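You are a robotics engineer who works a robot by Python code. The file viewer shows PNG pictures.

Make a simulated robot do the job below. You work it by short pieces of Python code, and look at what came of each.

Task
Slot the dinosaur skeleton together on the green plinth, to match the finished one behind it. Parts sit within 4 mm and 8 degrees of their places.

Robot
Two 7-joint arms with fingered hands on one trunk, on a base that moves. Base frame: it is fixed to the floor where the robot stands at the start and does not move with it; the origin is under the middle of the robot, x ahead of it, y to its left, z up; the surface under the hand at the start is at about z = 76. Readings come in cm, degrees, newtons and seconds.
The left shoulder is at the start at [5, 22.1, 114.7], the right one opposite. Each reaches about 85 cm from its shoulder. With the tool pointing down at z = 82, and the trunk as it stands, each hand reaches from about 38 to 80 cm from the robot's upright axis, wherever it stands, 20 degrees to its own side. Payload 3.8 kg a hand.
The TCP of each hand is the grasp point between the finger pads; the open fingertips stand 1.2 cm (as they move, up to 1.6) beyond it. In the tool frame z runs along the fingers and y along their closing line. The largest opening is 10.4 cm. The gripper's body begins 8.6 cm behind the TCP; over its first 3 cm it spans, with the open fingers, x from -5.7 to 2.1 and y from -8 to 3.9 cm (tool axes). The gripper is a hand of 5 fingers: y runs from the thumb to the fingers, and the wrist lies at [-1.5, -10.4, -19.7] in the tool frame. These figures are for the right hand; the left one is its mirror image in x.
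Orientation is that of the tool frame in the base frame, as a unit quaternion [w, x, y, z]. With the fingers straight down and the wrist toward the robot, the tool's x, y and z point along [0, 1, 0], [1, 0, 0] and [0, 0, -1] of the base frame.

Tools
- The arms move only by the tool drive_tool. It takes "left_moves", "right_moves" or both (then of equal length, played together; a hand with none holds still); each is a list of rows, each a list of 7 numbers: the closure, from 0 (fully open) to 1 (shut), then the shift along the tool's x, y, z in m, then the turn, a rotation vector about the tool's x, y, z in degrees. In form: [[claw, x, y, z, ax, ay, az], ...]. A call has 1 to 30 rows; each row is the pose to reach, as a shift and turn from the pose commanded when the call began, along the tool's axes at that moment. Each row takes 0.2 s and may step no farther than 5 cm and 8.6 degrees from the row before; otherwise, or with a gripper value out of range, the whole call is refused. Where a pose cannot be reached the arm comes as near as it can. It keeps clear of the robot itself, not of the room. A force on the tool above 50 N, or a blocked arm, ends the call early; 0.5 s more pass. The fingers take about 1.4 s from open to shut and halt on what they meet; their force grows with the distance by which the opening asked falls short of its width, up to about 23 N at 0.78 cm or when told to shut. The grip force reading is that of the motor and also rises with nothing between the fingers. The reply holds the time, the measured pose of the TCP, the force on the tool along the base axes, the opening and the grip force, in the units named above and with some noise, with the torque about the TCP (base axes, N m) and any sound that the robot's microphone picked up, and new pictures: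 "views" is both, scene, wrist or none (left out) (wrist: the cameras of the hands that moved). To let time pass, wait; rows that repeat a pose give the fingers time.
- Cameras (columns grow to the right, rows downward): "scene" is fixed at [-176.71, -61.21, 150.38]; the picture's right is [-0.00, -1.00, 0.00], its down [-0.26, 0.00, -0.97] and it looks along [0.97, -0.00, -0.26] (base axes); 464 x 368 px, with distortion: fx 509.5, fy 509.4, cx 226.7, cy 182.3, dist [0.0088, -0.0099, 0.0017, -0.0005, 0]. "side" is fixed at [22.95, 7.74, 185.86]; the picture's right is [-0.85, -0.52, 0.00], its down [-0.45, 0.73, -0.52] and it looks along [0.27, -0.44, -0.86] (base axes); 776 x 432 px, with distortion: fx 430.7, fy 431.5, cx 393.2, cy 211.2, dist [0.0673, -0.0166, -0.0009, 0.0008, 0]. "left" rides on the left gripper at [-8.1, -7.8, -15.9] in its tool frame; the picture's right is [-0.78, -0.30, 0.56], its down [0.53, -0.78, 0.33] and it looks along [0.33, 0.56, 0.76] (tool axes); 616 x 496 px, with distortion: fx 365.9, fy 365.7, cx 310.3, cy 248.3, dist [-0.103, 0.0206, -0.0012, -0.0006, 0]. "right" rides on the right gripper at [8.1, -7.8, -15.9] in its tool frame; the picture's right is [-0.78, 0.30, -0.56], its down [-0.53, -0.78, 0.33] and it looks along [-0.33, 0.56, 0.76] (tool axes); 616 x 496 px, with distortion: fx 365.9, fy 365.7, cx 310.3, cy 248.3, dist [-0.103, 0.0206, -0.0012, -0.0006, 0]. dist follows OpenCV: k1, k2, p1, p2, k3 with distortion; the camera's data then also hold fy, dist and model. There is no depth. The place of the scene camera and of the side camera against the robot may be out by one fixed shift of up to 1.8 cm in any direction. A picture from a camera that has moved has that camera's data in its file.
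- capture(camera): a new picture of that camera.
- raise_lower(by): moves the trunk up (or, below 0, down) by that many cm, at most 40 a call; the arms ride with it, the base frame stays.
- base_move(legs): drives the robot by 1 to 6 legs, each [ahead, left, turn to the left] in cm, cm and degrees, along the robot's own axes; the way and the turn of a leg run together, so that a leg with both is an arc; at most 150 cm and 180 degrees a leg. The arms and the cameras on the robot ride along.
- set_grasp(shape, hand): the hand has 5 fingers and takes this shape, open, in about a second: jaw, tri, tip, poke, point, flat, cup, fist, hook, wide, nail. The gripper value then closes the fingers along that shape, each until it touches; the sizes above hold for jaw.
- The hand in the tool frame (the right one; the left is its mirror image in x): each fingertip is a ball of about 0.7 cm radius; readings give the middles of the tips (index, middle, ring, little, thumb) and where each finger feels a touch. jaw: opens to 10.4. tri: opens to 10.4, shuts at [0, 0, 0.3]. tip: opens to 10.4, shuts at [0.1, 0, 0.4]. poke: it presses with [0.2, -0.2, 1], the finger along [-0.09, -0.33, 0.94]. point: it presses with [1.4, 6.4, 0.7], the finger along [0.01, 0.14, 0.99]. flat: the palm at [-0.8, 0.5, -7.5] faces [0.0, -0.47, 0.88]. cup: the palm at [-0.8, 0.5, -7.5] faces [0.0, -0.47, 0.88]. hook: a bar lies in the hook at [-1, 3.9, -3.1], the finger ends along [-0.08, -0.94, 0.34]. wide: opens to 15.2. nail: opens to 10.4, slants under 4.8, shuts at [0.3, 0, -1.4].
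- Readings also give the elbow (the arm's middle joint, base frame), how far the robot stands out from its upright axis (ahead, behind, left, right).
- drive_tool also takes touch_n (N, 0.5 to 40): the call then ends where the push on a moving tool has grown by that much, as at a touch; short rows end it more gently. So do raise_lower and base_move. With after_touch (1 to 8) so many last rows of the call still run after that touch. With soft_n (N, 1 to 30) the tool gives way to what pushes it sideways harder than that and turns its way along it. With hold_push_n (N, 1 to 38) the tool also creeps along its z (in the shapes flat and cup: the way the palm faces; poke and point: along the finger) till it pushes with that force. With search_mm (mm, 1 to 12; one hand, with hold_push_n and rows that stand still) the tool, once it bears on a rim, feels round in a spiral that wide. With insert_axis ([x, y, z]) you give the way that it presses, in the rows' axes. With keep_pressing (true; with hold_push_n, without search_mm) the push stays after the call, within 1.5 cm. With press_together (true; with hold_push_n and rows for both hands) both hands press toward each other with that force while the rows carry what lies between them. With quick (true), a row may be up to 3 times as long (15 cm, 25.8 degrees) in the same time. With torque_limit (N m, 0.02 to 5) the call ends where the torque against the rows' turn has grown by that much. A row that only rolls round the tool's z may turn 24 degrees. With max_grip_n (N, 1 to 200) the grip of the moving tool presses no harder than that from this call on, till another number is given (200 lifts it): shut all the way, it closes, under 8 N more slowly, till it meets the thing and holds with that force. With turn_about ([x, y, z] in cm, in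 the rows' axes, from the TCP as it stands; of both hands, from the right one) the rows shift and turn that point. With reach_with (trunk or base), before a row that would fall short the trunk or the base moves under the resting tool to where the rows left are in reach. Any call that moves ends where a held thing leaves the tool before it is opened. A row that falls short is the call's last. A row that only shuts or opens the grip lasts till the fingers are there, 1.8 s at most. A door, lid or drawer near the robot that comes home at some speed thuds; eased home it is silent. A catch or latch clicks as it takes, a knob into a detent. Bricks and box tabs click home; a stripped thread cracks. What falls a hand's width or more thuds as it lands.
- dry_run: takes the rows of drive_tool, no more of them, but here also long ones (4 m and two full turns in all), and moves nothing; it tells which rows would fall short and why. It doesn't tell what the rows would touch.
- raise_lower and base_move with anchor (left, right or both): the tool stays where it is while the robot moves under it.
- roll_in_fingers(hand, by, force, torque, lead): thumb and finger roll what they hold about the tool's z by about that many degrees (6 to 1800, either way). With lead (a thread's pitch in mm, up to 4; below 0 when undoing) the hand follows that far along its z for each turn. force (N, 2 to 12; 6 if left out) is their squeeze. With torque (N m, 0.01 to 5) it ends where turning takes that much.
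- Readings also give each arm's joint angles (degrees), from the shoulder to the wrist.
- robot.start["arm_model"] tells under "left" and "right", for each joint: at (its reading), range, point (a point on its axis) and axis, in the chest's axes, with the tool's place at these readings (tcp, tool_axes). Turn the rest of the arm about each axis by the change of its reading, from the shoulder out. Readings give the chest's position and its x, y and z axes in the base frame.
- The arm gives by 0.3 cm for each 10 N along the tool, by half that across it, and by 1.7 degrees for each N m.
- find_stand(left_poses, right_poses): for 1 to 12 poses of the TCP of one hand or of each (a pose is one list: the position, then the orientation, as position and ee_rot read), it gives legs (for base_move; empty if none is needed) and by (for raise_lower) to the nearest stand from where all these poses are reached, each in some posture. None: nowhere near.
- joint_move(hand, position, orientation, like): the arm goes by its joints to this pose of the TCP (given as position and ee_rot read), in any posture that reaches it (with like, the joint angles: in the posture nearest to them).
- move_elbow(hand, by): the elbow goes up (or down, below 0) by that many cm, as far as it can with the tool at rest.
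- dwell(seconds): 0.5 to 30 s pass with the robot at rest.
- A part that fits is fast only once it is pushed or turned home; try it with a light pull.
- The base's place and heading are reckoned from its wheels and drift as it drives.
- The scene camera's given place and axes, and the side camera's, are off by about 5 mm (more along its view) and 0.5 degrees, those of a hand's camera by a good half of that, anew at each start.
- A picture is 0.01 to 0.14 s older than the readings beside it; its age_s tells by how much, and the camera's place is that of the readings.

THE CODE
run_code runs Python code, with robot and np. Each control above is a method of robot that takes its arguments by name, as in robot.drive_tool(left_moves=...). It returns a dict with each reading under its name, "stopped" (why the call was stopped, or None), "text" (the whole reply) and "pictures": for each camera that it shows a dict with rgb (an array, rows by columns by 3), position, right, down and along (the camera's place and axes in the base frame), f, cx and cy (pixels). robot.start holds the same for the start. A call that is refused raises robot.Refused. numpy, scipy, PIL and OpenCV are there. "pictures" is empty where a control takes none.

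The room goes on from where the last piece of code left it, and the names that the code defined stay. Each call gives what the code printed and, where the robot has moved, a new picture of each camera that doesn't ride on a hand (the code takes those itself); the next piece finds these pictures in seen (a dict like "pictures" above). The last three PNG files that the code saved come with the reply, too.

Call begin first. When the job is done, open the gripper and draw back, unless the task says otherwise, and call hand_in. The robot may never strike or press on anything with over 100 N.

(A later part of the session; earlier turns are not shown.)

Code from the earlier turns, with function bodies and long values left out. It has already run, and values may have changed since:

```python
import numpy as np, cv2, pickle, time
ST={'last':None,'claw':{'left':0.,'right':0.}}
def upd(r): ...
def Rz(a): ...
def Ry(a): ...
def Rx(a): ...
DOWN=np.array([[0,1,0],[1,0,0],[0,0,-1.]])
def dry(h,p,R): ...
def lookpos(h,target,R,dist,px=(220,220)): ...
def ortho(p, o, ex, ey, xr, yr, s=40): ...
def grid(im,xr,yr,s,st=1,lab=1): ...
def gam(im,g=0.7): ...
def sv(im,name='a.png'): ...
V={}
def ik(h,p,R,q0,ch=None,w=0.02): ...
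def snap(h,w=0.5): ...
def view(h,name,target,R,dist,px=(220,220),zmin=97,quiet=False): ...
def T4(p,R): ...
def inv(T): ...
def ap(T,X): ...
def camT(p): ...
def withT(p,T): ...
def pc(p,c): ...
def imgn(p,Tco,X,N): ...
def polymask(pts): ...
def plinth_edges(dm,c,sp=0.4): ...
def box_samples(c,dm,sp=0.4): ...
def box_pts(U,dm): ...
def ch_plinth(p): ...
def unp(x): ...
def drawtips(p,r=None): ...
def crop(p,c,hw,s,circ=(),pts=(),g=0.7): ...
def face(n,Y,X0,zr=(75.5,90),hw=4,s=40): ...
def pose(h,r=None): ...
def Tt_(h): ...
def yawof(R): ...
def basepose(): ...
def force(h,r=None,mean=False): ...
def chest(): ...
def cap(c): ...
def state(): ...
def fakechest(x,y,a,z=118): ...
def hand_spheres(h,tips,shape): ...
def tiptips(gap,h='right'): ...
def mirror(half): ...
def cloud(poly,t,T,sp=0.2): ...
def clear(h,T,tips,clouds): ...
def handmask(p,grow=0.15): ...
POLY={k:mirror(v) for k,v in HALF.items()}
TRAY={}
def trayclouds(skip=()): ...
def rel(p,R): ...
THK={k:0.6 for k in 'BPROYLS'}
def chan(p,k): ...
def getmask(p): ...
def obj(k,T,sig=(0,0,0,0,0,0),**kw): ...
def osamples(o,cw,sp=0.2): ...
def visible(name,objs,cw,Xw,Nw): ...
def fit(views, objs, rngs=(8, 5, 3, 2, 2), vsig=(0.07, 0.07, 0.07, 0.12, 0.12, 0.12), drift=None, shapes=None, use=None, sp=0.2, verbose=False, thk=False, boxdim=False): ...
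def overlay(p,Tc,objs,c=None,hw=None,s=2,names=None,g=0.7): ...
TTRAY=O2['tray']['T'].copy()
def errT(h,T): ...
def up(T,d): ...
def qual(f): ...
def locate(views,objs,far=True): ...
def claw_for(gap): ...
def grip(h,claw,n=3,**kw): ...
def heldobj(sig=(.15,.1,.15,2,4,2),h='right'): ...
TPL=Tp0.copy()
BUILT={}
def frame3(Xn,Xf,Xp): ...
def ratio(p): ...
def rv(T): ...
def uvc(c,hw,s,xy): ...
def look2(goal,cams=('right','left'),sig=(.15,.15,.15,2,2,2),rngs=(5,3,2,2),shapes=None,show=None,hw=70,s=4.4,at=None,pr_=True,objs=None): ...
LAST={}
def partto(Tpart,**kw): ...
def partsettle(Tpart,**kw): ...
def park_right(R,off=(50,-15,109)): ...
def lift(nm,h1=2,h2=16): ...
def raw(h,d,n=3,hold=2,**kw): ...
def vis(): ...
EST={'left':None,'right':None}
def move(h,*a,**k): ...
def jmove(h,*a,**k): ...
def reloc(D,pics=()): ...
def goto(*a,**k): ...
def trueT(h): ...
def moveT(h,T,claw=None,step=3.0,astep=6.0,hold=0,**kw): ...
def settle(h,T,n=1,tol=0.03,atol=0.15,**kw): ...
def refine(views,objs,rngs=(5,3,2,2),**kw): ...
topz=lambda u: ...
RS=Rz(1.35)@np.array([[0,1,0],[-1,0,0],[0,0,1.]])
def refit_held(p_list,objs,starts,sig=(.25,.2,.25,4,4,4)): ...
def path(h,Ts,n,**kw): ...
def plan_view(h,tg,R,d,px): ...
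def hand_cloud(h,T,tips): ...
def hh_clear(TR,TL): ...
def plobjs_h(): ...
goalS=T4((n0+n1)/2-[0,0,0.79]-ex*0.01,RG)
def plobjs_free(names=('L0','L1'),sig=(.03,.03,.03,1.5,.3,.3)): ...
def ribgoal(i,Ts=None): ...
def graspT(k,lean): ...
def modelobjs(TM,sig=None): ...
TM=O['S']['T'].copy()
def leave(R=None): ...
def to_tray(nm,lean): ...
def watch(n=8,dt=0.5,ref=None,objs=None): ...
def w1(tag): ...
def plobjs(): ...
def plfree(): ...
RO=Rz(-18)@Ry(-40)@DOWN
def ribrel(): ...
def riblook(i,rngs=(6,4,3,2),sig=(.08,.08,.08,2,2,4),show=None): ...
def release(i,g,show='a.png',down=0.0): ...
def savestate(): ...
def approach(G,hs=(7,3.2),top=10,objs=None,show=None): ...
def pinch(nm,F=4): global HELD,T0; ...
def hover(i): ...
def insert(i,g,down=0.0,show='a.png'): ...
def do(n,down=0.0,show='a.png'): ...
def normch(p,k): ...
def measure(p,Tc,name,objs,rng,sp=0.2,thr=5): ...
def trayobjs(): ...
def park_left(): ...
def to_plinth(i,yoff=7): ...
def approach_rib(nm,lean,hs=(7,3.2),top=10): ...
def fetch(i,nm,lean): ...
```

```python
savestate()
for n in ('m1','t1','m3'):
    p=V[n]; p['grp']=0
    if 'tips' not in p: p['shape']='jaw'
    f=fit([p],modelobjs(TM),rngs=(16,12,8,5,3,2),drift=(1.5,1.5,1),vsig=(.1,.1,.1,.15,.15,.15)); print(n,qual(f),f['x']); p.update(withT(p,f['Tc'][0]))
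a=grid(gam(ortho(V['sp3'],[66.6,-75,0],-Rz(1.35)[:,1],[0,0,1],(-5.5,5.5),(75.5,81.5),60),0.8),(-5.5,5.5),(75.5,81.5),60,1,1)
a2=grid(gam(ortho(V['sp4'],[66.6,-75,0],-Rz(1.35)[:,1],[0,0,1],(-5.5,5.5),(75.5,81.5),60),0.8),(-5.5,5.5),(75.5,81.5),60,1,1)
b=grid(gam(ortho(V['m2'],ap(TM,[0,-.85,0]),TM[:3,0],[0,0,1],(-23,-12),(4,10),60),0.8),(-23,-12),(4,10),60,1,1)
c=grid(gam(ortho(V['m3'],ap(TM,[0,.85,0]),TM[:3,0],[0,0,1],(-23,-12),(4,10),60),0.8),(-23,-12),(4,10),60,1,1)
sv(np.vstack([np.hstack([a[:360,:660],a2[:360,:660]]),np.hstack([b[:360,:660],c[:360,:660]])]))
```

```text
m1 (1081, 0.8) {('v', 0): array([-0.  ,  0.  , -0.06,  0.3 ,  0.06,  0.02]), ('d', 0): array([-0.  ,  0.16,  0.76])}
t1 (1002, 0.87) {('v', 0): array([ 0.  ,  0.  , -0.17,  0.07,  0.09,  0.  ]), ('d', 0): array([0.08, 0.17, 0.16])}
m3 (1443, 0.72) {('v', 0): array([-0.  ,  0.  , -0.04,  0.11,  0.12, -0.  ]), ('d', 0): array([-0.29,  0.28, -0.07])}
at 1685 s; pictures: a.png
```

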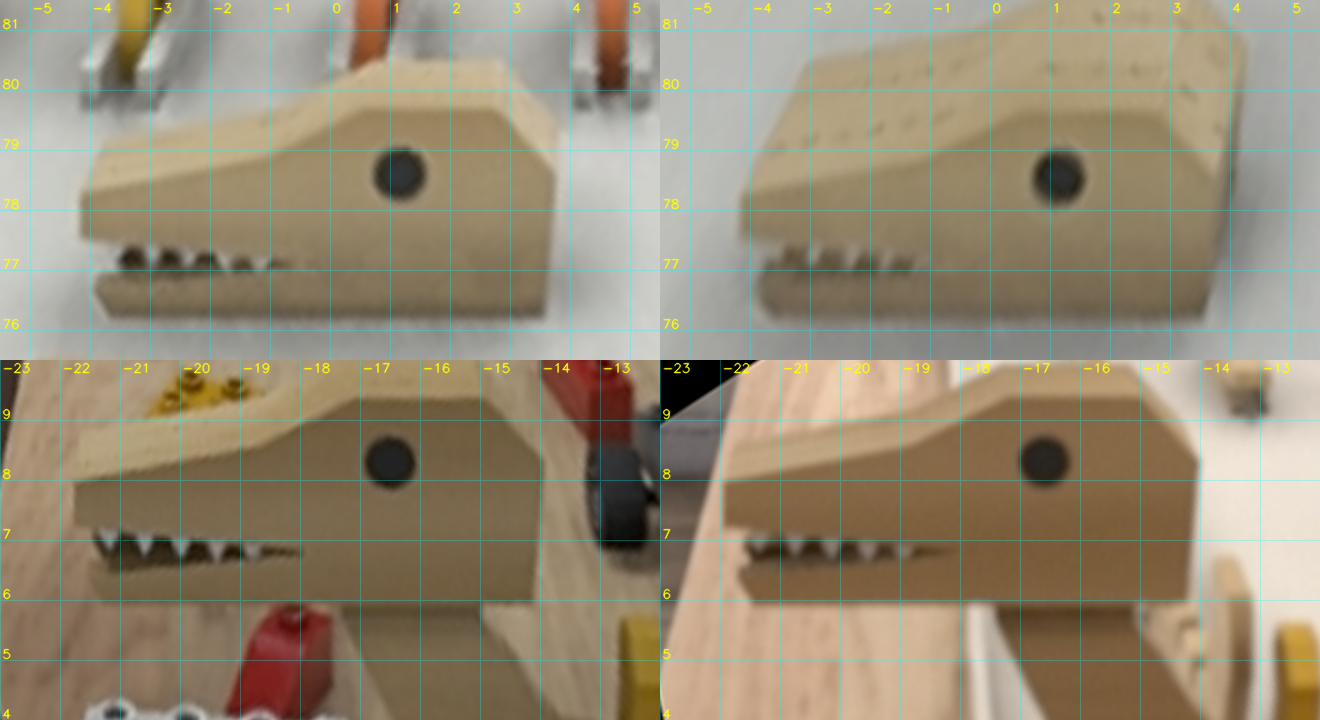

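```python
KX,KZ=-16.12,5.97
POLY['K']=np.array([(-21.25,5.97),(-14.15,5.97),(-13.98,8.3),(-15.0,9.38),(-17.1,9.38),(-18.7,8.6),(-21.75,8.0),(-21.75,7.22),(-21.35,7.15),(-21.5,6.5)])-[KX,KZ]
THK['K']=1.7
TK=T4(np.array([66.6+.85,-75,76.22])+RS[:,0]*(KX+17.68),RS)
kv=[V[n] for n in ('sp3','sp4','t2','t3','t4','s4','s5')]
for th in (1.6,1.7,1.8):
    THK['K']=th; P0=POLY['K'].copy()
    O={'K':obj('K',TK,(.2,.2,.1,.3,.3,2)),'mK':obj('K',TM@T4([KX,0,KZ],np.eye(3)),(.2,.1,.2,.5,.5,.5))}
    f=fit(kv+[V['m1'],V['m2'],V['m3'],V['t1']],O,rngs=(5,4,3,2,2),vsig=(.03,.03,.03,.05,.05,.05),shapes={'K':0.06},sp=0.15)
    e=np.concatenate([np.abs(((s['uv']-s['Q'])*s['nn']).sum(1))[s['ok']] for s in f['M'].values()])
    print(th,qual(f),np.median(e).round(3),np.minimum(e,1).mean().round(3),f['x'][('o','K')],f['x'][('o','mK')]); 
    if th==1.7: keep=(POLY['K'].copy(),O['K']['T'].copy(),inv(TM)@O['mK']['T'])
    POLY['K']=P0
POLY['K'],TK,KSEAT=keep; THK['K']=1.7; print(np.round(POLY['K'],2).tolist(),KSEAT[:3,3],rv(KSEAT))
R=Rz(181.3)@Rx(-8)@DOWN; pK=ap(TK,[-1.2,0,1.7])-R[:,2]*.35; print(pK)
for hd,yb,xb,z in ((0,-62,17,118),(0,-58,17,118),(15,-66,15,121),(20,-70,14,121),(20,-66,14,125)):
    ch=fakechest(xb,yb,hd,z); print(hd,yb,xb,z,[(np.round(q).tolist(),round(e,1),round(m)) for q,e,m in [ik('right',pK+[0,0,d],R,[70,20,-90,60,105,-95,-145],ch) for d in (0,10)]])
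```

```text
1.6 (1545, 0.85) 0.115 0.207 [-0.04 -0.09  0.09 -0.52 -0.   -0.13] [-0.1   0.01 -0.04  0.59  0.03 -0.  ]
1.7 (1536, 0.85) 0.14 0.229 [-0.03 -0.04  0.04  0.65 -0.   -0.14] [-0.09 -0.   -0.04 -0.33  0.04  0.19]
1.8 (1502, 0.81) 0.24 0.321 [-0.02  0.01 -0.01  1.68 -0.   -0.1 ] [-0.08 -0.01 -0.04 -0.93 -0.02  0.57]
[[-5.16, 0.01], [1.99, 0.02], [2.2, 2.33], [1.17, 3.43], [-0.98, 3.4], [-2.58, 2.61], [-5.71, 1.99], [-5.64, 1.29], [-5.22, 1.21], [-5.42, 0.5]] [-16.21  -0.     5.93] [-0.33  0.04  0.19]
[ 67.4  -75.38  78.31]
0 -62 17 118 [([78.0, 15.0, -92.0, 41.0, 105.0, -103.0, -157.0], np.float64(0.0), 12), ([90.0, 22.0, -96.0, 56.0, 116.0, -107.0, -148.0], np.float64(0.0), 8)]
0 -58 17 118 [([79.0, 20.0, -93.0, 44.0, 105.0, -103.0, -159.0], np.float64(0.0), 12), ([91.0, 27.0, -98.0, 57.0, 116.0, -108.0, -151.0], np.float64(0.0), 7)]
15 -66 15 121 [([71.0, 30.0, -87.0, 49.0, 105.0, -98.0, -152.0], np.float64(0.0), 17), ([83.0, 38.0, -92.0, 64.0, 115.0, -102.0, -143.0], np.float64(0.0), 13)]
20 -70 14 121 [([70.0, 32.0, -84.0, 49.0, 106.0, -97.0, -149.0], np.float64(0.0), 18), ([82.0, 40.0, -90.0, 64.0, 115.0, -101.0, -140.0], np.float64(0.0), 14)]
20 -66 14 125 [([64.0, 28.0, -81.0, 37.0, 101.0, -97.0, -158.0], np.float64(0.0), 14), ([75.0, 41.0, -89.0, 59.0, 111.0, -100.0, -147.0], np.float64(0.0), 15)]
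at 1685 s; pictures: none, as the robot has not moved
```

```python
THK['K']=1.6
O={'K':obj('K',TK,(.2,.2,.1,.3,.3,2)),'mK':obj('K',TM@T4([KX,0,KZ],np.eye(3)),(.2,.1,.2,.5,.5,.5))}
f=fit(kv+[V['m1'],V['m2'],V['m3'],V['t1']],O,rngs=(4,3,2,2),vsig=(.03,.03,.03,.05,.05,.05),shapes={'K':0.06},sp=0.15)
TK=T4(O['K']['T'][:3,3],Rz(yawof(O['K']['T']))); KSEAT=inv(TM)@O['mK']['T']; print(KSEAT[:3,3],rv(KSEAT),TK[:3,3],yawof(TK))
TRAY['K']=['K',TK]
leave(); upd(robot.raise_lower(by=-4)); EST['right']=EST['left']=None
move('left',*rel([48,20,103],RO)); move('right',*rel([48,-10,107],Rz(25)@DOWN))
upd(robot.set_grasp(shape='tri',hand='right')); grip('right',0.66,2); print(ST['last']['right_finger_gap'])
goto(11,-70,0); goto(11,-70,20); goto(14,-70)
p=view('right','loc',[70,-72,78],Rz(60)@Ry(-5)@DOWN,36,(200,215),zmin=92)
locate([p],trayobjs()); state()
R=Rz(yawof(TK)+270)@Rx(-8)@DOWN; G=T4(ap(TK,[-1.15,0,1.75])-R[:,2]*.35,R); print(R[:,1],R[:,2])
moveT('right',T4([66,-76,95],Rz(110)@DOWN))
print(dry('right',G[:3,3]+[0,0,10],R))
```

```text
[-16.22   0.01   5.93] [0.58 0.08 0.  ] [ 67.4  -76.52  76.32] -88.78293177362052
3.51
loc [ 69.57 -85.5   93.52] (array([ 0.02,  0.15, -0.03]), 0.14) [ 10.  43.  12. 107.  69. -80. -34.] elb [  33.39 -107.29  100.04]
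locate: good 0.61 n 343 shift [0.03 0.22 0.  ] yaw 0.2
t 1709.3 base [ 13.84 -69.95  20.5 ] chest [ 13.07 -69.94 121.23] trunk [-28.3, 17.3]
left [ 52.03 -34.12 102.93] z [ 0.64  0.03 -0.77] y [0.77 0.04 0.64] gap 9.61 gf 0.0 F [ 0.08  0.49 -0.4 ] J [ -7.  38.   4. 138.  28. -42.  15.] elb [  1.58 -31.43  97.79]
right [ 69.62 -85.13  93.49] z [ 0.04  0.08 -1.  ] y [0.49 0.87 0.09] gap 3.52 gf 0.2 F [-0.52 -0.73  0.7 ] J [ 10.  43.  12. 107.  69. -80. -34.] elb [  36.02 -106.58  100.04]
[-1.   -0.02  0.  ] [-0.    0.14 -0.99]
every row is in reach
right fingertips at the last pose, as now bent (base frame): [[23.6, -98.1, 87.9], [24.4, -96.5, 88.1], [27.6, -97.3, 94.2], [28.2, -96.5, 95.0], [28.5, -99.6, 88.1]]
at 1712 s; pictures: scene, side
```

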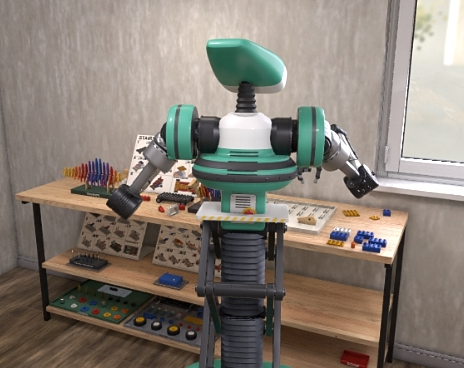

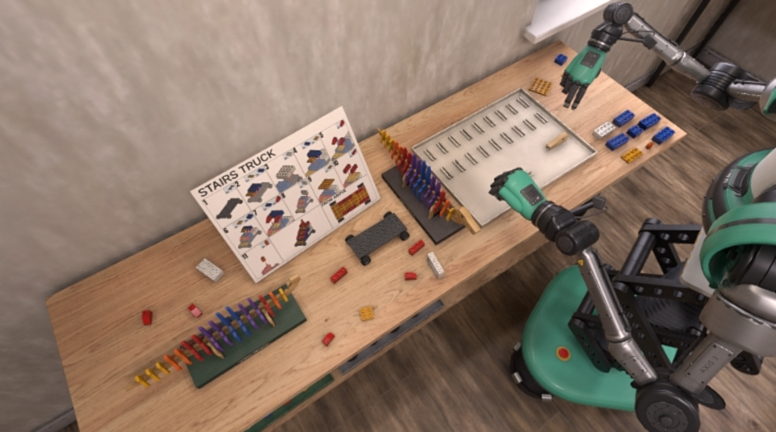

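```python
gK=inv(TK)@G
moveT('right',up(G,10))
for d in (7,3.5,0):
    r=moveT('right',up(G,d),step=1.5 if d else .7,touch_n=4)
    if r['stopped']: break
    p=snap('right'); O=trayobjs(); O['K']['sig']=np.array([.15,.15,.04,.2,.2,.5]); f=refine([p],O,rngs=(7,5,3,2,2)); print(d,f['q'],f['x'],r['right_joint angles'])
    G=T4(O['K']['T'][:3,3],TK[:3,:3])@gK; print(settle('right',up(G,d),touch_n=4))
sv(overlay(p,f['Tc'][0],O,G[:3,3],110,3.5)); state()
```

```text
7 {(0, 'K'): (93, 0.02), (0, 'tray'): (101, 0.73)} {('v', 0): array([ 0.11, -0.2 , -0.13, -0.08, -0.13, -0.03]), ('o', 'K'): array([-0.02,  0.13, -0.  , -0.01, -0.  ,  0.03])} [66.2, 35.7, -66.2, 58.7, 96.5, -108.0, -141.0]
(array([ 0.01, -0.15, -0.08]), array([ 0.06, -0.08, -0.12]))
3.5 {(0, 'K'): (79, 0.04), (0, 'tray'): (88, 0.74)} {('v', 0): array([ 0.  ,  0.08, -0.08,  0.01, -0.09, -0.01]), ('o', 'K'): array([-0.04,  0.12, -0.  , -0.01, -0.  ,  0.02])} [64.3, 32.9, -66.9, 53.5, 94.4, -105.3, -144.6]
(array([-0.09,  0.05, -0.18]), array([ 0.12,  0.08, -0.17]))
STOPPED: stopped in row 3 (right hand): the force on the tool changed by as much as was asked; the commanded pose now lies on the row's line, as far along as the tool got
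t 1721.5 base [ 13.85 -69.95  20.5 ] chest [ 13.15 -69.95 121.26] trunk [-28.3, 17.3]
left [ 52.05 -34.23 102.81] z [ 0.64  0.03 -0.77] y [0.77 0.03 0.64] gap 9.61 gf 0.0 F [-0.17 -0.32  0.5 ] J [ -7.  38.   4. 138.  28. -42.  15.] elb [  1.58 -31.43  97.79]
right [ 67.49 -75.46  81.27] z [-0.    0.14 -0.99] y [-1.   -0.02  0.  ] gap 3.55 gf 0.2 F [ 0.94 -0.07  0.9 ] J [  64.   32.  -67.   52.   94. -105. -146.] elb [ 50.9  -93.71 108.46]
at 1722 s; pictures: scene, side, a.png
```

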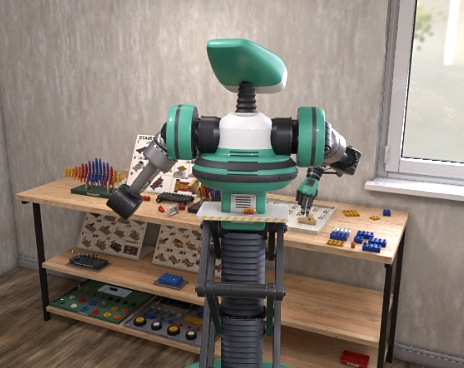

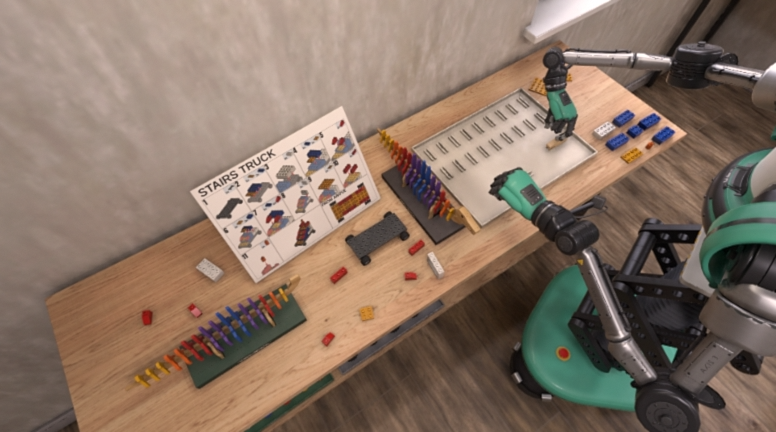

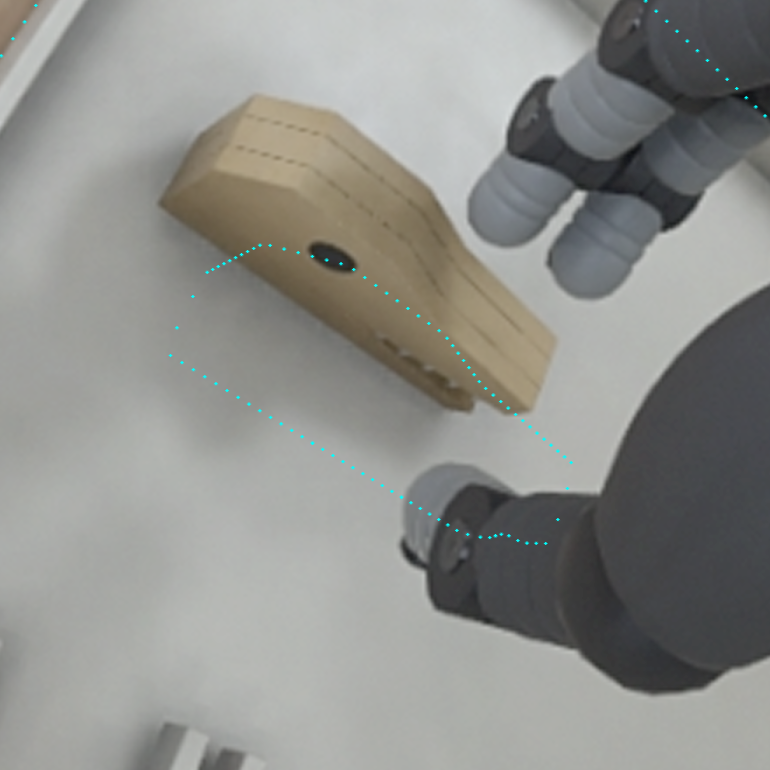

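```python
T=trueT('right'); moveT('right',up(T,8),step=1)
p=snap('right'); getmask(p); p['grp']=0
res=[]
for dx in (-3,-2,-1,0,1,2,3):
  for dy in (-2,-1,0,1,2):
    D0=T4([dx,dy,0],np.eye(3)); v=dict(withT(p,D0@camT(p)),Tt=D0@p['Tt'])
    f=fit([v],{'K':obj('K',TK)},rngs=(10,6,3,2),drift=(1,1,2),sp=0.3)
    if f: res.append((qual(f)[1],f['D'][0]@D0,f['Tc'][0]))
res.sort(key=lambda r:-r[0]); D=res[0][1]; print([r[0] for r in res[:5]],ap(D,TK[:3,3])-TK[:3,3],yawof(D))
O={'K':obj('K',TK),'tray':obj('tray',TTRAY)}
pl_=V['loc']
sv(np.hstack([overlay(p,res[0][2],O,s=1.2),overlay(pl_,D@camT(pl_),O,s=1.2)]))
```

```text
fit: nothing seen
fit: nothing seen
fit: nothing seen
fit: nothing seen
fit: nothing seen
fit: nothing seen
fit: nothing seen
fit: nothing seen
fit: nothing seen
fit: nothing seen
fit: nothing seen
fit: nothing seen
[1.0, 1.0, 1.0, 1.0, 1.0] [2.04 1.26 0.  ] 1.113434490853293
at 1724 s; pictures: scene, side, a.png
```

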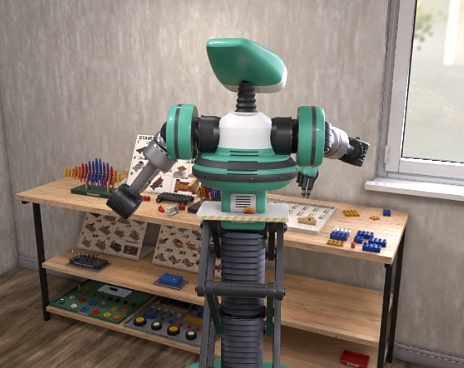

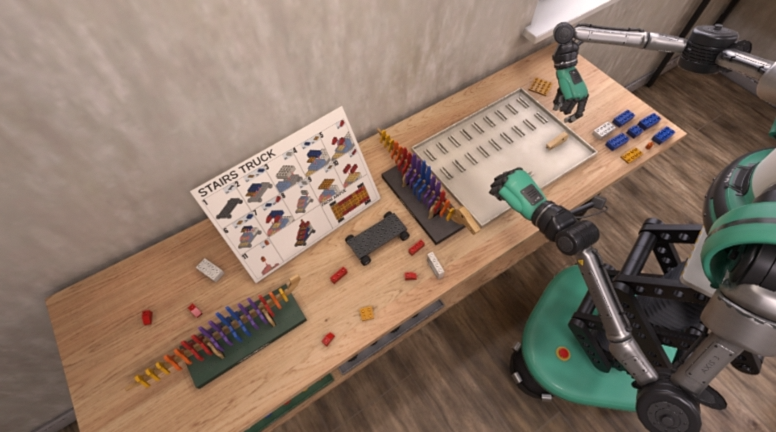

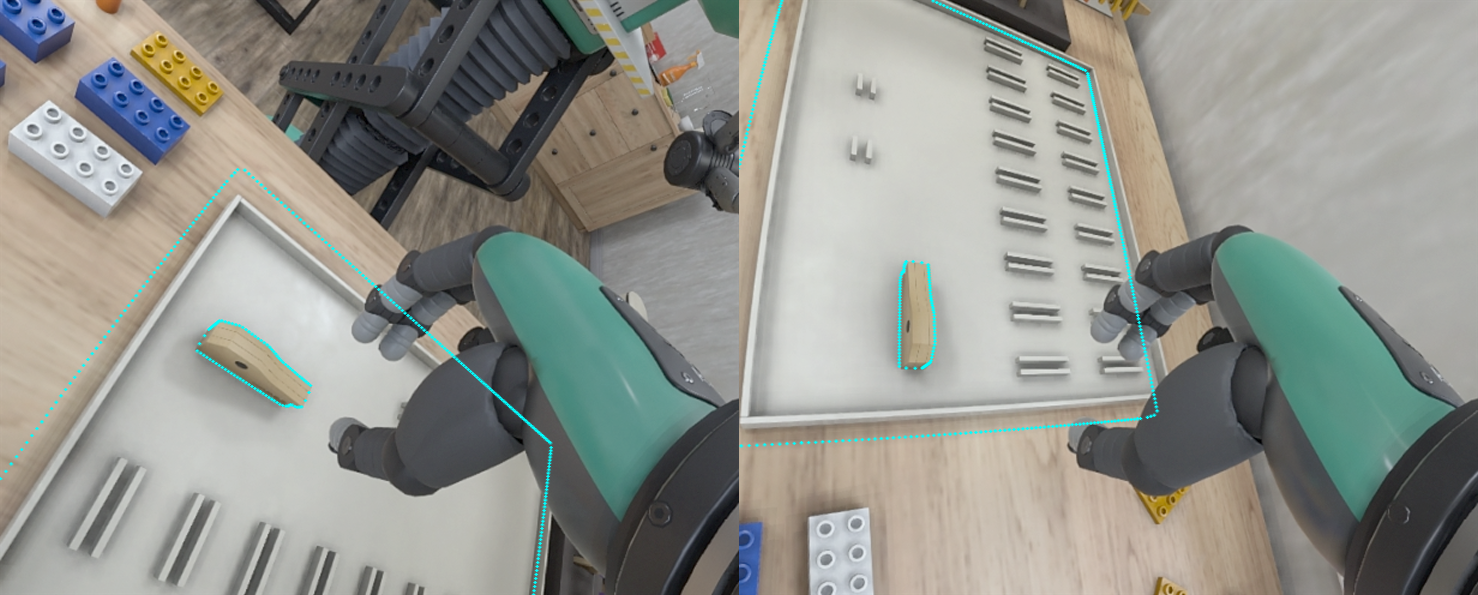

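```python
TK=inv(D)@TK; TK=T4(TK[:3,3],Rz(yawof(TK))); TRAY['K'][1]=TK
O=trayobjs(); O['K']['sig']=np.array([.3,.3,.03,.2,.2,3]); f=refine([p],O,rngs=(7,5,3,2,2)); print(f['q'],f['x'])
TK=T4(O['K']['T'][:3,3],Rz(yawof(O['K']['T']))); TRAY['K'][1]=TK; G=TK@gK; print(TK[:3,3],yawof(TK))
moveT('right',up(G,8),step=1.5)
for d in (6,3.3,0):
    r=moveT('right',up(G,d),step=1.2 if d else .6,touch_n=3)
    if r['stopped']: break
    p=snap('right'); O=trayobjs(); O['K']['sig']=np.array([.1,.1,.04,.2,.2,1]); f=refine([p],O,rngs=(7,5,3,2,2)); print(d,f['q'],f['x'][('o','K')],r['right_joint angles'])
    if f['q'][(0,'K')][1]<0.7: break
    TK=T4(O['K']['T'][:3,3],Rz(yawof(O['K']['T']))); TRAY['K'][1]=TK; G=TK@gK; print(settle('right',up(G,d),touch_n=4))
sv(overlay(p,f['Tc'][0],O,G[:3,3],110,3.2))
```

```text
{(0, 'K'): (109, 1.0), (0, 'tray'): (119, 0.76)} {('v', 0): array([ 0.1 , -0.1 , -0.07, -0.06, -0.  ,  0.03]), ('o', 'K'): array([ 0.12,  0.12, -0.  ,  0.05, -0.01,  0.02])}
[ 65.45 -77.86  76.32] -89.8768031447624
6 {(0, 'K'): (90, 1.0), (0, 'tray'): (88, 0.9)} [ 0.03 -0.01  0.    0.05  0.01 -0.04] [63.6, 41.1, -67.7, 66.9, 98.9, -104.8, -138.3]
(array([-0.02, -0.07, -0.05]), array([0.07, 0.06, 0.46]))
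3.3 {(0, 'K'): (77, 1.0), (0, 'tray'): (84, 0.99)} [ 0.02 -0.01  0.    0.03  0.01 -0.01] [61.9, 39.3, -68.2, 63.6, 97.1, -102.7, -140.1]
(array([ 0.02, -0.05, -0.05]), array([-0.35, -0.06, -0.01]))
0 {(0, 'K'): (51, 1.0), (0, 'tray'): (75, 0.89)} [ 0.03  0.01 -0.    0.01 -0.   -0.26] [60.1, 36.3, -68.7, 57.9, 95.4, -100.3, -144.1]
(array([0.03, 0.05, 0.04]), array([0.13, 0.09, 0.28]))
at 1733 s; pictures: scene, side, a.png
```

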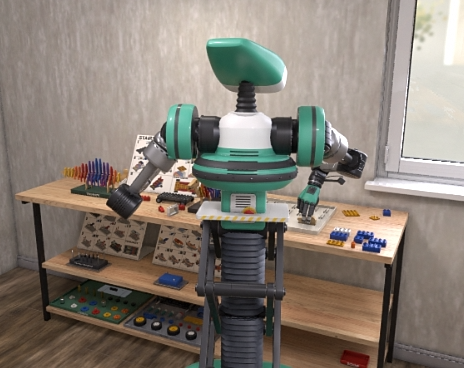

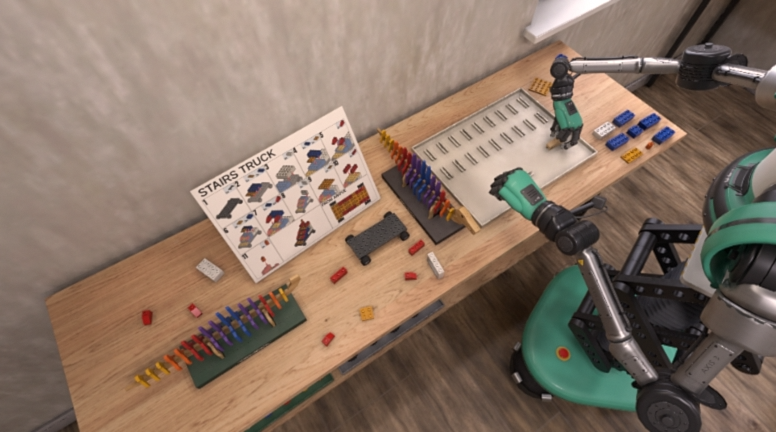

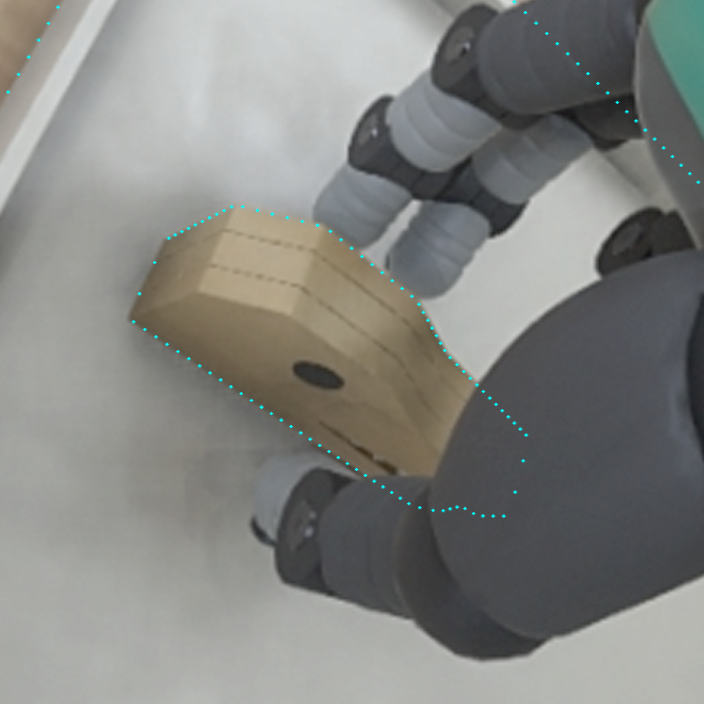

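```python
r=grip('right',1.0,4,max_grip_n=5.5)
p=snap('right',1.0); O=trayobjs(); O['K']['sig']=np.array([.2,.3,.05,1,1,3.]); f=refine([p],O,rngs=(8,5,3,2,2)); r=ST['last']
print(r['right_fingertips'],r.get('right_touch'),r['right_finger_force'],f['x'][('o','K')],f['q'])
k,T0=TRAY.pop('K'); HELD={'k':'K','rel':inv(trueT('right'))@O['K']['T'],'kw':{}}
moveT('right',up(trueT('right'),1.0),step=0.3,touch_n=5)
for j in range(3):
    upd(robot.dwell(seconds=1.5))
    D=look2(T0,cams=('right',),sig=(.08,.08,.08,3,3,3),objs=trayobjs,rngs=(8,5,3,2,2),pr_=False,show='a.png',at=[-1,0,2],hw=80,s=4); print(rv(D),ap(inv(HELD['rel']),[0,0,.35]),LAST['f']['q'].get((0,'held')),ST['last']['right_fingertips'])
```

```text
[[0.87, 1.23, 0.44], [-0.97, 1.29, 0.38], [-2.53, -0.38, -6.42], [-3.71, -0.6, -7.07], [0.06, -1.53, 0.25]] [[0.88, 0.64, 0.32], [-0.87, 0.72, 0.33], None, None, [0.05, -0.89, 0.25]] 5.7 [-0.02  0.03  0.01  0.91  0.44 -0.06] {(0, 'K'): (36, 1.0), (0, 'tray'): (76, 0.99)}
[ 1.18 -0.64 -0.9 ] [-1.17  0.02  1.86] (36, 1.0) [[0.86, 1.3, 0.4], [-0.92, 1.3, 0.46], [-2.53, -0.38, -6.42], [-3.71, -0.6, -7.07], [0.07, -1.46, 0.35]]
[ 1.29 -0.83 -0.72] [-1.15  0.02  1.85] (36, 1.0) [[0.86, 1.3, 0.4], [-0.92, 1.3, 0.46], [-2.53, -0.38, -6.42], [-3.71, -0.6, -7.07], [0.07, -1.46, 0.35]]
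[ 1.57 -0.88  0.67] [-1.12 -0.    1.84] (36, 1.0) [[0.95, 1.14, 0.39], [-0.92, 1.3, 0.46], [-2.53, -0.38, -6.42], [-3.71, -0.6, -7.07], [-0.09, -1.59, 0.29]]
at 1743 s; pictures: scene, side, a.png
```

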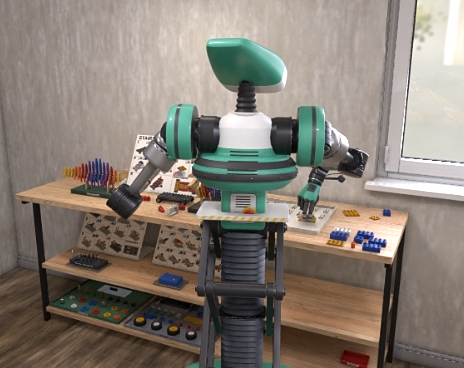

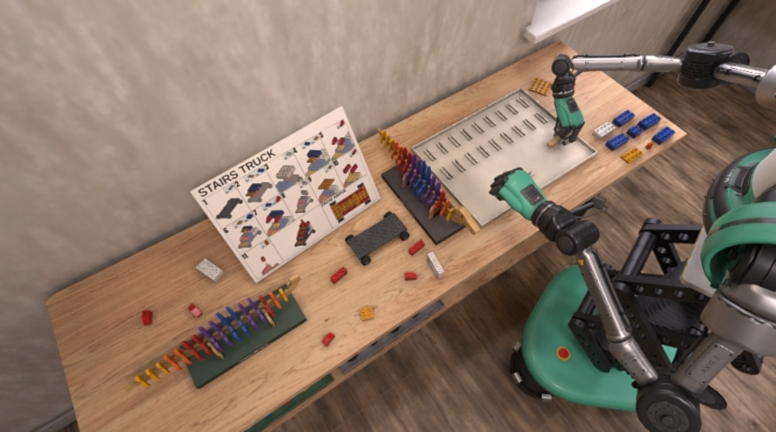

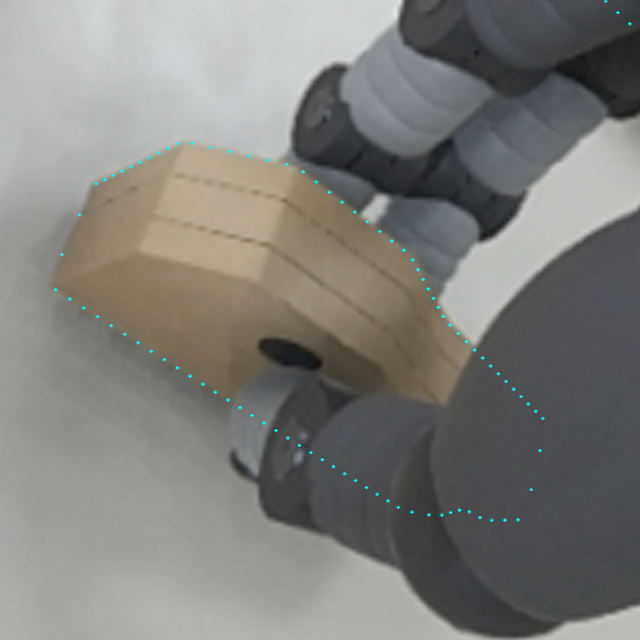

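```python
moveT('right',up(trueT('right'),7),step=1.5); upd(robot.raise_lower(by=5)); EST['right']=EST['left']=None
T=trueT('right'); way=[]
for yaw,X,Y,z in ((150,65,-76,92),(120,66,-74,94),(90,67,-72,97),(66,66,-70,100),(43,64,-67,103),(20,62.5,-63,106)):
    way.append(T4([X,Y,z],Rz(yaw-180)@T[:3,:3]))
r=path('right',way[:3],6); print(errT('right',way[2]),r['right_joint angles'])
r=path('right',way[3:],5); print(errT('right',way[5]),r['right_joint angles'],r.get('right_touch'))
goto(11,-70); goto(11,-70,0); state()
KG=BUILT['S'][1]@T4(KSEAT[:3,3]*[1,0,1],np.eye(3)); KG=T4(KG[:3,3],Rz(yawof(KG))); print(KG[:3,3])
goto(6.5,KG[1,3]+8,0); state(); print(ST['last'].get('right_touch'))
```

```text
(array([0.1 , 0.05, 0.24]), array([0.03, 0.08, 0.04])) [39.5, 54.2, -37.8, 101.9, 81.5, -67.0, -42.3]
(array([-0.09, -0.11, -0.08]), array([ 0.46, -0.24,  0.12])) [52.3, 31.0, -47.7, 117.7, 27.0, -106.0, 49.8] [[0.87, 0.7, 0.34], [-0.86, 0.66, 0.45], None, None, [0.03, -0.91, 0.33]]
t 1757.1 base [ 10.85 -69.61   0.4 ] chest [  9.09 -69.77 126.32] trunk [-33.4, 12.3]
left [ 59.18 -49.63 107.84] z [ 0.61 -0.2  -0.77] y [ 0.73 -0.23  0.64] gap 9.61 gf 0.0 F [-0.12 -0.63 -0.4 ] J [ -6.  39.   2. 136.  28. -42.  16.] elb [ 12.09 -29.27 103.37]
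right [ 58.73 -80.21 106.15] z [-0.   -0.13 -0.99] y [ 1.   -0.01 -0.  ] gap 1.11 gf 5.2 F [-0.54 -0.06 -0.4 ] J [  52.   31.  -48.  118.   27. -106.   50.] elb [  34.54 -104.85  110.79]
[63.29 13.78 89.23]
t 1763.1 base [ 6.77 21.11 -0.2 ] chest [  4.92  21.12 126.28] trunk [-33.4, 12.3]
left [ 54.99  40.59 107.87] z [ 0.61 -0.2  -0.77] y [ 0.73 -0.24  0.64] gap 9.61 gf 0.0 F [-0.22 -0.23 -0.6 ] J [ -6.  39.   2. 136.  28. -42.  16.] elb [  8.85  61.94 103.3 ]
right [ 54.26  10.21 106.17] z [-0.   -0.13 -0.99] y [ 1.   -0.02 -0.  ] gap 1.11 gf 5.8 F [ 0.79  0.65 -0.2 ] J [  52.   31.  -48.  118.   27. -106.   50.] elb [ 29.83 -14.14 110.9 ]
[[0.89, 0.69, 0.38], [-0.86, 0.67, 0.41], None, None, [-0.02, -0.87, 0.33]]
at 1763 s; pictures: scene, side
```

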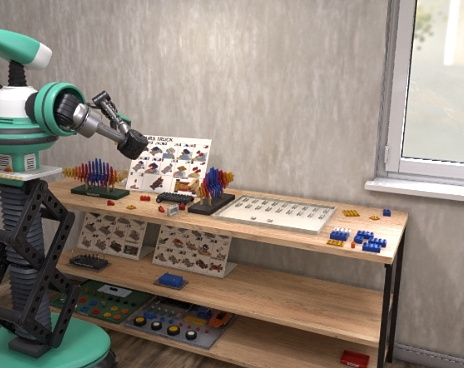

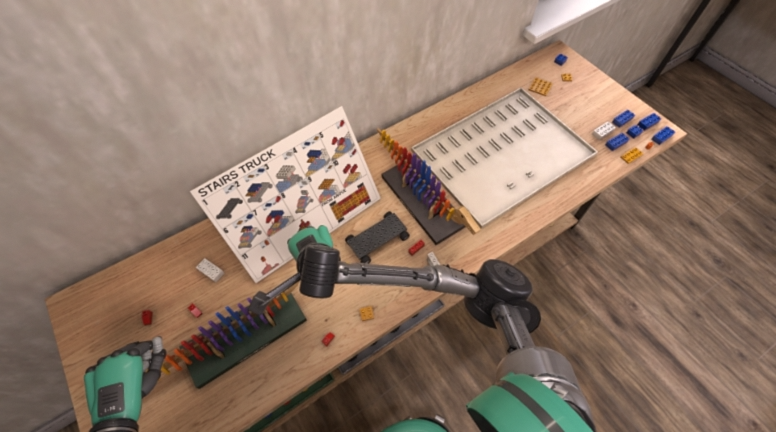

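```python
Tc_=trueT('right'); Rk=Tc_[:3,:3].copy()
TR=T4([52,4,103],Rx(48)@Rk); print(TR[:3,2],ik('right',TR[:3,3],TR[:3,:3],ST['last']['right_joint angles']))
tg=ap(TR@HELD['rel'],[0,0,0])
for yaw,tilt,d in ((-65,55,27),(-70,60,27)):
    TL=plan_view('left',tg,Rz(yaw)@Ry(-tilt)@DOWN,d,(450,170)); print(hh_clear(TR,TL),clear('left',TL,ST['last']['left_fingertips'],{n:cloud(POLY[k],.55,T) for n,(k,T,_) in BUILT.items()}))
```

```text
[-0.    0.65 -0.76] (array([ 19.19,  70.36, -26.  , 122.46,  71.82, -41.64,  53.04]), np.float64(0.002799417951907817), np.float64(21.544228130289866))
tcp [ 57.17  19.14 100.06] cam [ 42.34  31.58 102.86] wrist [ 49.19  39.81 102.84] [ 15.  16. -19.  94. 101. -45. -76.] 0.0 39
12.5 {'r7': 9.34, 'r6': 9.6, 'r4': 10.21, 'r9': 10.41}
tcp [58.35 18.42 99.25] cam [ 44.6   32.26 100.51] wrist [ 52.14  39.85 100.09] [ 19.  11. -16.  83. 109. -55. -87.] 0.0 34
12.4 {'r7': 6.28, 'r6': 6.8, 'r9': 7.01, 'r8': 7.07}
at 1763 s; pictures: none, as the robot has not moved
```

```python
moveT('right',TR,step=2,astep=4)
TL=plan_view('left',tg,Rz(-65)@Ry(-55)@DOWN,26,(450,170))
move('left',TL[:3,3]+[-3,8,5],TL[:3,:3]); move('left',TL[:3,3],TL[:3,:3])
pl=snap('left'); pr=cap('right')
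O={'held':heldobj((.3,.3,.3,3,3,3))}
f=fit([pl],O,rngs=(10,7,5,3,2),vsig=(.01,)*6); print(f['q'],f['x'])
Tk=O['held']['T']; q=withT(pl,f['Tc'][0])
a=grid(gam(ortho(q,Tk[:3,3],Tk[:3,0],Tk[:3,1],(-6,3),(-1.5,1.5),110),0.5),(-6,3),(-1.5,1.5),110,0.5,1)
b=overlay(pl,f['Tc'][0],O,Tk[:3,3],62,8,g=0.55)
sv(np.vstack([a[:,:990],b[150:800,:990]])); print(ST['last'].get('right_touch'))
```

```text
tcp [ 57.53  18.21 100.04] cam [ 42.7   30.64 102.84] wrist [ 49.55  38.88 102.82] [ 16.  15. -20.  93. 101. -44. -76.] 0.0 38
{(0, 'held'): (42, 0.88)} {('v', 0): array([-0.,  0., -0.,  0., -0., -0.]), ('o', 'held'): array([ 0.11,  0.01,  0.21,  0.79,  0.31, -1.39])}
[[0.91, 0.65, 0.38], [-0.89, 0.7, 0.43], None, None, [-0.06, -0.91, 0.29]]
at 1771 s; pictures: scene, side, a.png
```

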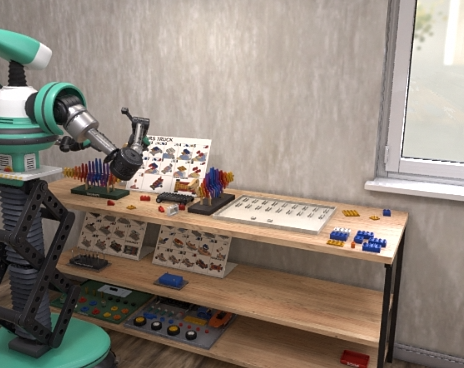

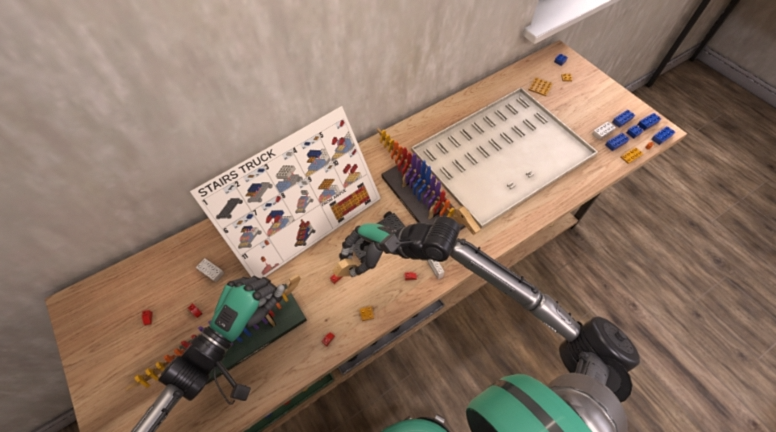

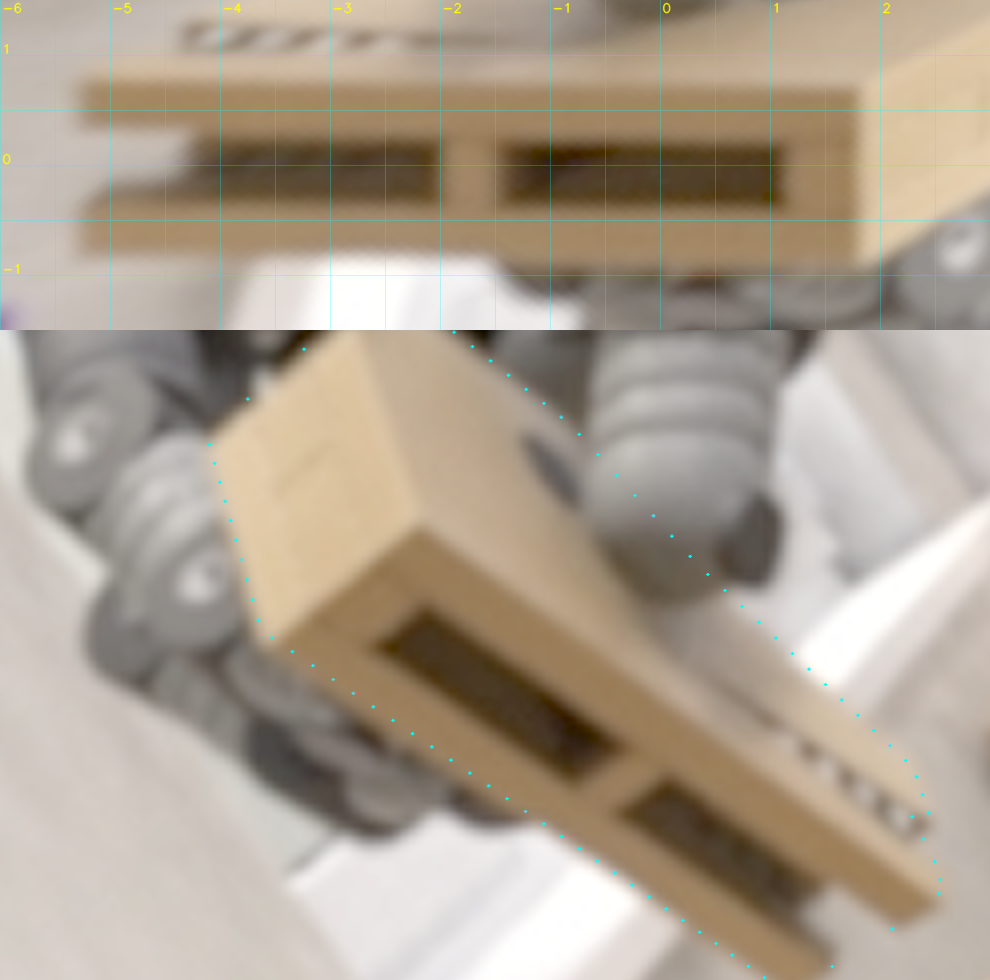

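```python
import inspect
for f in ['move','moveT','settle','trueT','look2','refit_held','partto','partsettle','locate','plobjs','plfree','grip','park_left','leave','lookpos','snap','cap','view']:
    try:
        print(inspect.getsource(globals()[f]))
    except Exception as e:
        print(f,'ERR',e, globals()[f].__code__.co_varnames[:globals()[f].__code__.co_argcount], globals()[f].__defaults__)
print(pose('left')); print(pose('right')); print(HELD)
print(Tc_); print(TR)
```

```text
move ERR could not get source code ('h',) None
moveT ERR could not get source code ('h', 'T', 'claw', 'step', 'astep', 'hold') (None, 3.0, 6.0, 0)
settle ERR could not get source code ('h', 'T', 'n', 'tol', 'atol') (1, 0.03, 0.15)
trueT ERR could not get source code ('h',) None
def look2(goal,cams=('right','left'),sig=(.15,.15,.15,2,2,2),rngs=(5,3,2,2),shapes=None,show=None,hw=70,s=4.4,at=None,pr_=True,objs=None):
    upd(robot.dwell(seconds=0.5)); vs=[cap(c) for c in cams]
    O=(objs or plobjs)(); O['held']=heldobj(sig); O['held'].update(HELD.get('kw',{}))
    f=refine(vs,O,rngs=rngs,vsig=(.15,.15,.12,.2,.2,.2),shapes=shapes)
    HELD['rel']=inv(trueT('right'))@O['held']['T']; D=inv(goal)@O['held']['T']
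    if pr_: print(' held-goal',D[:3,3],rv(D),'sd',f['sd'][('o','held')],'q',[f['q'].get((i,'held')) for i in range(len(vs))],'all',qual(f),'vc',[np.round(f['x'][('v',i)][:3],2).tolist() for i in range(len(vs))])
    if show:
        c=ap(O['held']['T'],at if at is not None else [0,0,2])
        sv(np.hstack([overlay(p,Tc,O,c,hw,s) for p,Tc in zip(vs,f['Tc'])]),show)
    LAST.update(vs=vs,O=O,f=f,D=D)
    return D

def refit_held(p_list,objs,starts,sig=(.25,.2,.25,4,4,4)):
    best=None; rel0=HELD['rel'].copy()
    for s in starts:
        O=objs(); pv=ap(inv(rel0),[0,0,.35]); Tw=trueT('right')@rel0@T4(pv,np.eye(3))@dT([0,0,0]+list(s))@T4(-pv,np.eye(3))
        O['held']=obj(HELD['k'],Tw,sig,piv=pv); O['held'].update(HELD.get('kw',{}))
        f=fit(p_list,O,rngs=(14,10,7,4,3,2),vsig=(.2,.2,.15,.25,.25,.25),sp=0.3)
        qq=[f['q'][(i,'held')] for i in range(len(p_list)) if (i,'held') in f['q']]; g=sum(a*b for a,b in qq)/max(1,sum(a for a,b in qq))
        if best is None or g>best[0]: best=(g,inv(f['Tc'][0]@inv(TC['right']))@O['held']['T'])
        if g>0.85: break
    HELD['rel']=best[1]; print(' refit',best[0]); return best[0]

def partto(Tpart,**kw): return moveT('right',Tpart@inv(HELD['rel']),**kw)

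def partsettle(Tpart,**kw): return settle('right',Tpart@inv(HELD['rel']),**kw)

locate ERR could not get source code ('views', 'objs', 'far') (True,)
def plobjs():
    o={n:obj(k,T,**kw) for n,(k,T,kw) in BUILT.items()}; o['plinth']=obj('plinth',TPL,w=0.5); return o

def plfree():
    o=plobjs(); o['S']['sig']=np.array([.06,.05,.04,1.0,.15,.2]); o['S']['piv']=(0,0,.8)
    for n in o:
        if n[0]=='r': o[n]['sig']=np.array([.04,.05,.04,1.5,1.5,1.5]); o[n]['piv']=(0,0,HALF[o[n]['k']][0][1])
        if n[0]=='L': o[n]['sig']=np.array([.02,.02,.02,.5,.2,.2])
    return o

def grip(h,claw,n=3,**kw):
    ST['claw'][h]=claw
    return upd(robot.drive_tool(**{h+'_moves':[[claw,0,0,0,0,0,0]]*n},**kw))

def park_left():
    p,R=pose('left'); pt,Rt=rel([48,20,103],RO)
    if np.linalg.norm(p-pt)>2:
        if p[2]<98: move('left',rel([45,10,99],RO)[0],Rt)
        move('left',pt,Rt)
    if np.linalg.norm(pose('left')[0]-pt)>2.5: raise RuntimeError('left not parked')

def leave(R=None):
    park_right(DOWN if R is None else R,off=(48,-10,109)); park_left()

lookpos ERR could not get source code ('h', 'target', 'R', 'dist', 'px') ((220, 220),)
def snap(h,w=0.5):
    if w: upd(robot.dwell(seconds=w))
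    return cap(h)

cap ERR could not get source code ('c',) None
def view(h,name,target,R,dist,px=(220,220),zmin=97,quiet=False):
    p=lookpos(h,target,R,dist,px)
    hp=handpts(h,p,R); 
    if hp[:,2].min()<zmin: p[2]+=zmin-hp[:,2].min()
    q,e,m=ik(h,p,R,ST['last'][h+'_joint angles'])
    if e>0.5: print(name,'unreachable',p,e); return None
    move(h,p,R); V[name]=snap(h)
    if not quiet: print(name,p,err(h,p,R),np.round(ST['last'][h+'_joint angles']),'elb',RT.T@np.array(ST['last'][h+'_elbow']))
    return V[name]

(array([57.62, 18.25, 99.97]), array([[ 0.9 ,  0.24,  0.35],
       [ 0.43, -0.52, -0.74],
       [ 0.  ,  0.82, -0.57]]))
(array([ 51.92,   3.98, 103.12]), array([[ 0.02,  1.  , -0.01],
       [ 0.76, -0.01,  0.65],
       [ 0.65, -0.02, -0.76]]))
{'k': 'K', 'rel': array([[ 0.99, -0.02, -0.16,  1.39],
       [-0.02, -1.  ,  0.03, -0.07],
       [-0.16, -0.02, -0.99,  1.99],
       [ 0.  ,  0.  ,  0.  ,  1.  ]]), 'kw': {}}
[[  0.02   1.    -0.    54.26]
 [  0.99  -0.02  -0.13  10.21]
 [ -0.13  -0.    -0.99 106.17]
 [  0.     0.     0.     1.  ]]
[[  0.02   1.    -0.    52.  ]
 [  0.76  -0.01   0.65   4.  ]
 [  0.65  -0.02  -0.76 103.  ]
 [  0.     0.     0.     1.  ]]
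at 1771 s; pictures: none, as the robot has not moved
```

```python
print(RO); print(BUILT['S'][1]); print(goalS); print(TPL); print(POLY['K']); print(THK['K'])
p,R=pose('left')
move('left',p+np.array([-3,8,5]),R)
print(pose('left'))
moveT('right',Tc_)
print(pose('right'), ST['last'].get('right_opening'), )
print([k for k in ST['last'].keys()])
pl=lookpos('left',[63.3,14,90],RO,35,(440,200)); print(pl)
```

```text
[[ 0.31  0.73  0.61]
 [ 0.95 -0.24 -0.2 ]
 [ 0.    0.64 -0.77]]
[[-0.02 -1.    0.02 62.78]
 [ 1.   -0.02  0.   29.99]
 [-0.    0.02  1.   83.29]
 [ 0.    0.    0.    1.  ]]
[[-0.02 -1.    0.   62.79]
 [ 1.   -0.02  0.   30.07]
 [ 0.    0.    1.   83.21]
 [ 0.    0.    0.    1.  ]]
[[ 1.   -0.03  0.   62.81]
 [ 0.03  1.    0.   30.17]
 [ 0.    0.    1.   78.21]
 [ 0.    0.    0.    1.  ]]
[[-5.17 -0.03]
 [ 2.   -0.03]
 [ 2.23  2.34]
 [ 1.2   3.46]
 [-0.98  3.42]
 [-2.59  2.65]
 [-5.71  2.03]
 [-5.66  1.27]
 [-5.23  1.21]
 [-5.43  0.47]]
1.6
(array([ 54.59,  26.24, 105.09]), array([[ 0.9 ,  0.24,  0.35],
       [ 0.43, -0.52, -0.74],
       [ 0.  ,  0.82, -0.57]]))
(array([ 54.32,  10.2 , 106.19]), array([[ 0.02,  1.  , -0.  ],
       [ 0.99, -0.02, -0.13],
       [-0.13,  0.  , -0.99]])) None
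['stopped', 'text', 'time_s', 'left_position', 'left_ee_rot', 'left_contact_force', 'left_moment', 'left_finger_gap', 'left_finger_force', 'left_shape', 'left_fingertips', 'left_joint angles', 'left_elbow', 'right_position', 'right_ee_rot', 'right_contact_force', 'right_moment', 'right_finger_gap', 'right_finger_force', 'right_shape', 'right_fingertips', 'right_touch', 'right_joint angles', 'right_elbow', "right joints allow a turn about the tool's z of", 'trunk travel left (down, up)', 'robot x, y, heading', 'stands out', 'chest position', 'chest axes', 'stops so far', 'pictures']
[49.87 27.42 94.04]
at 1774 s; pictures: scene, side
```

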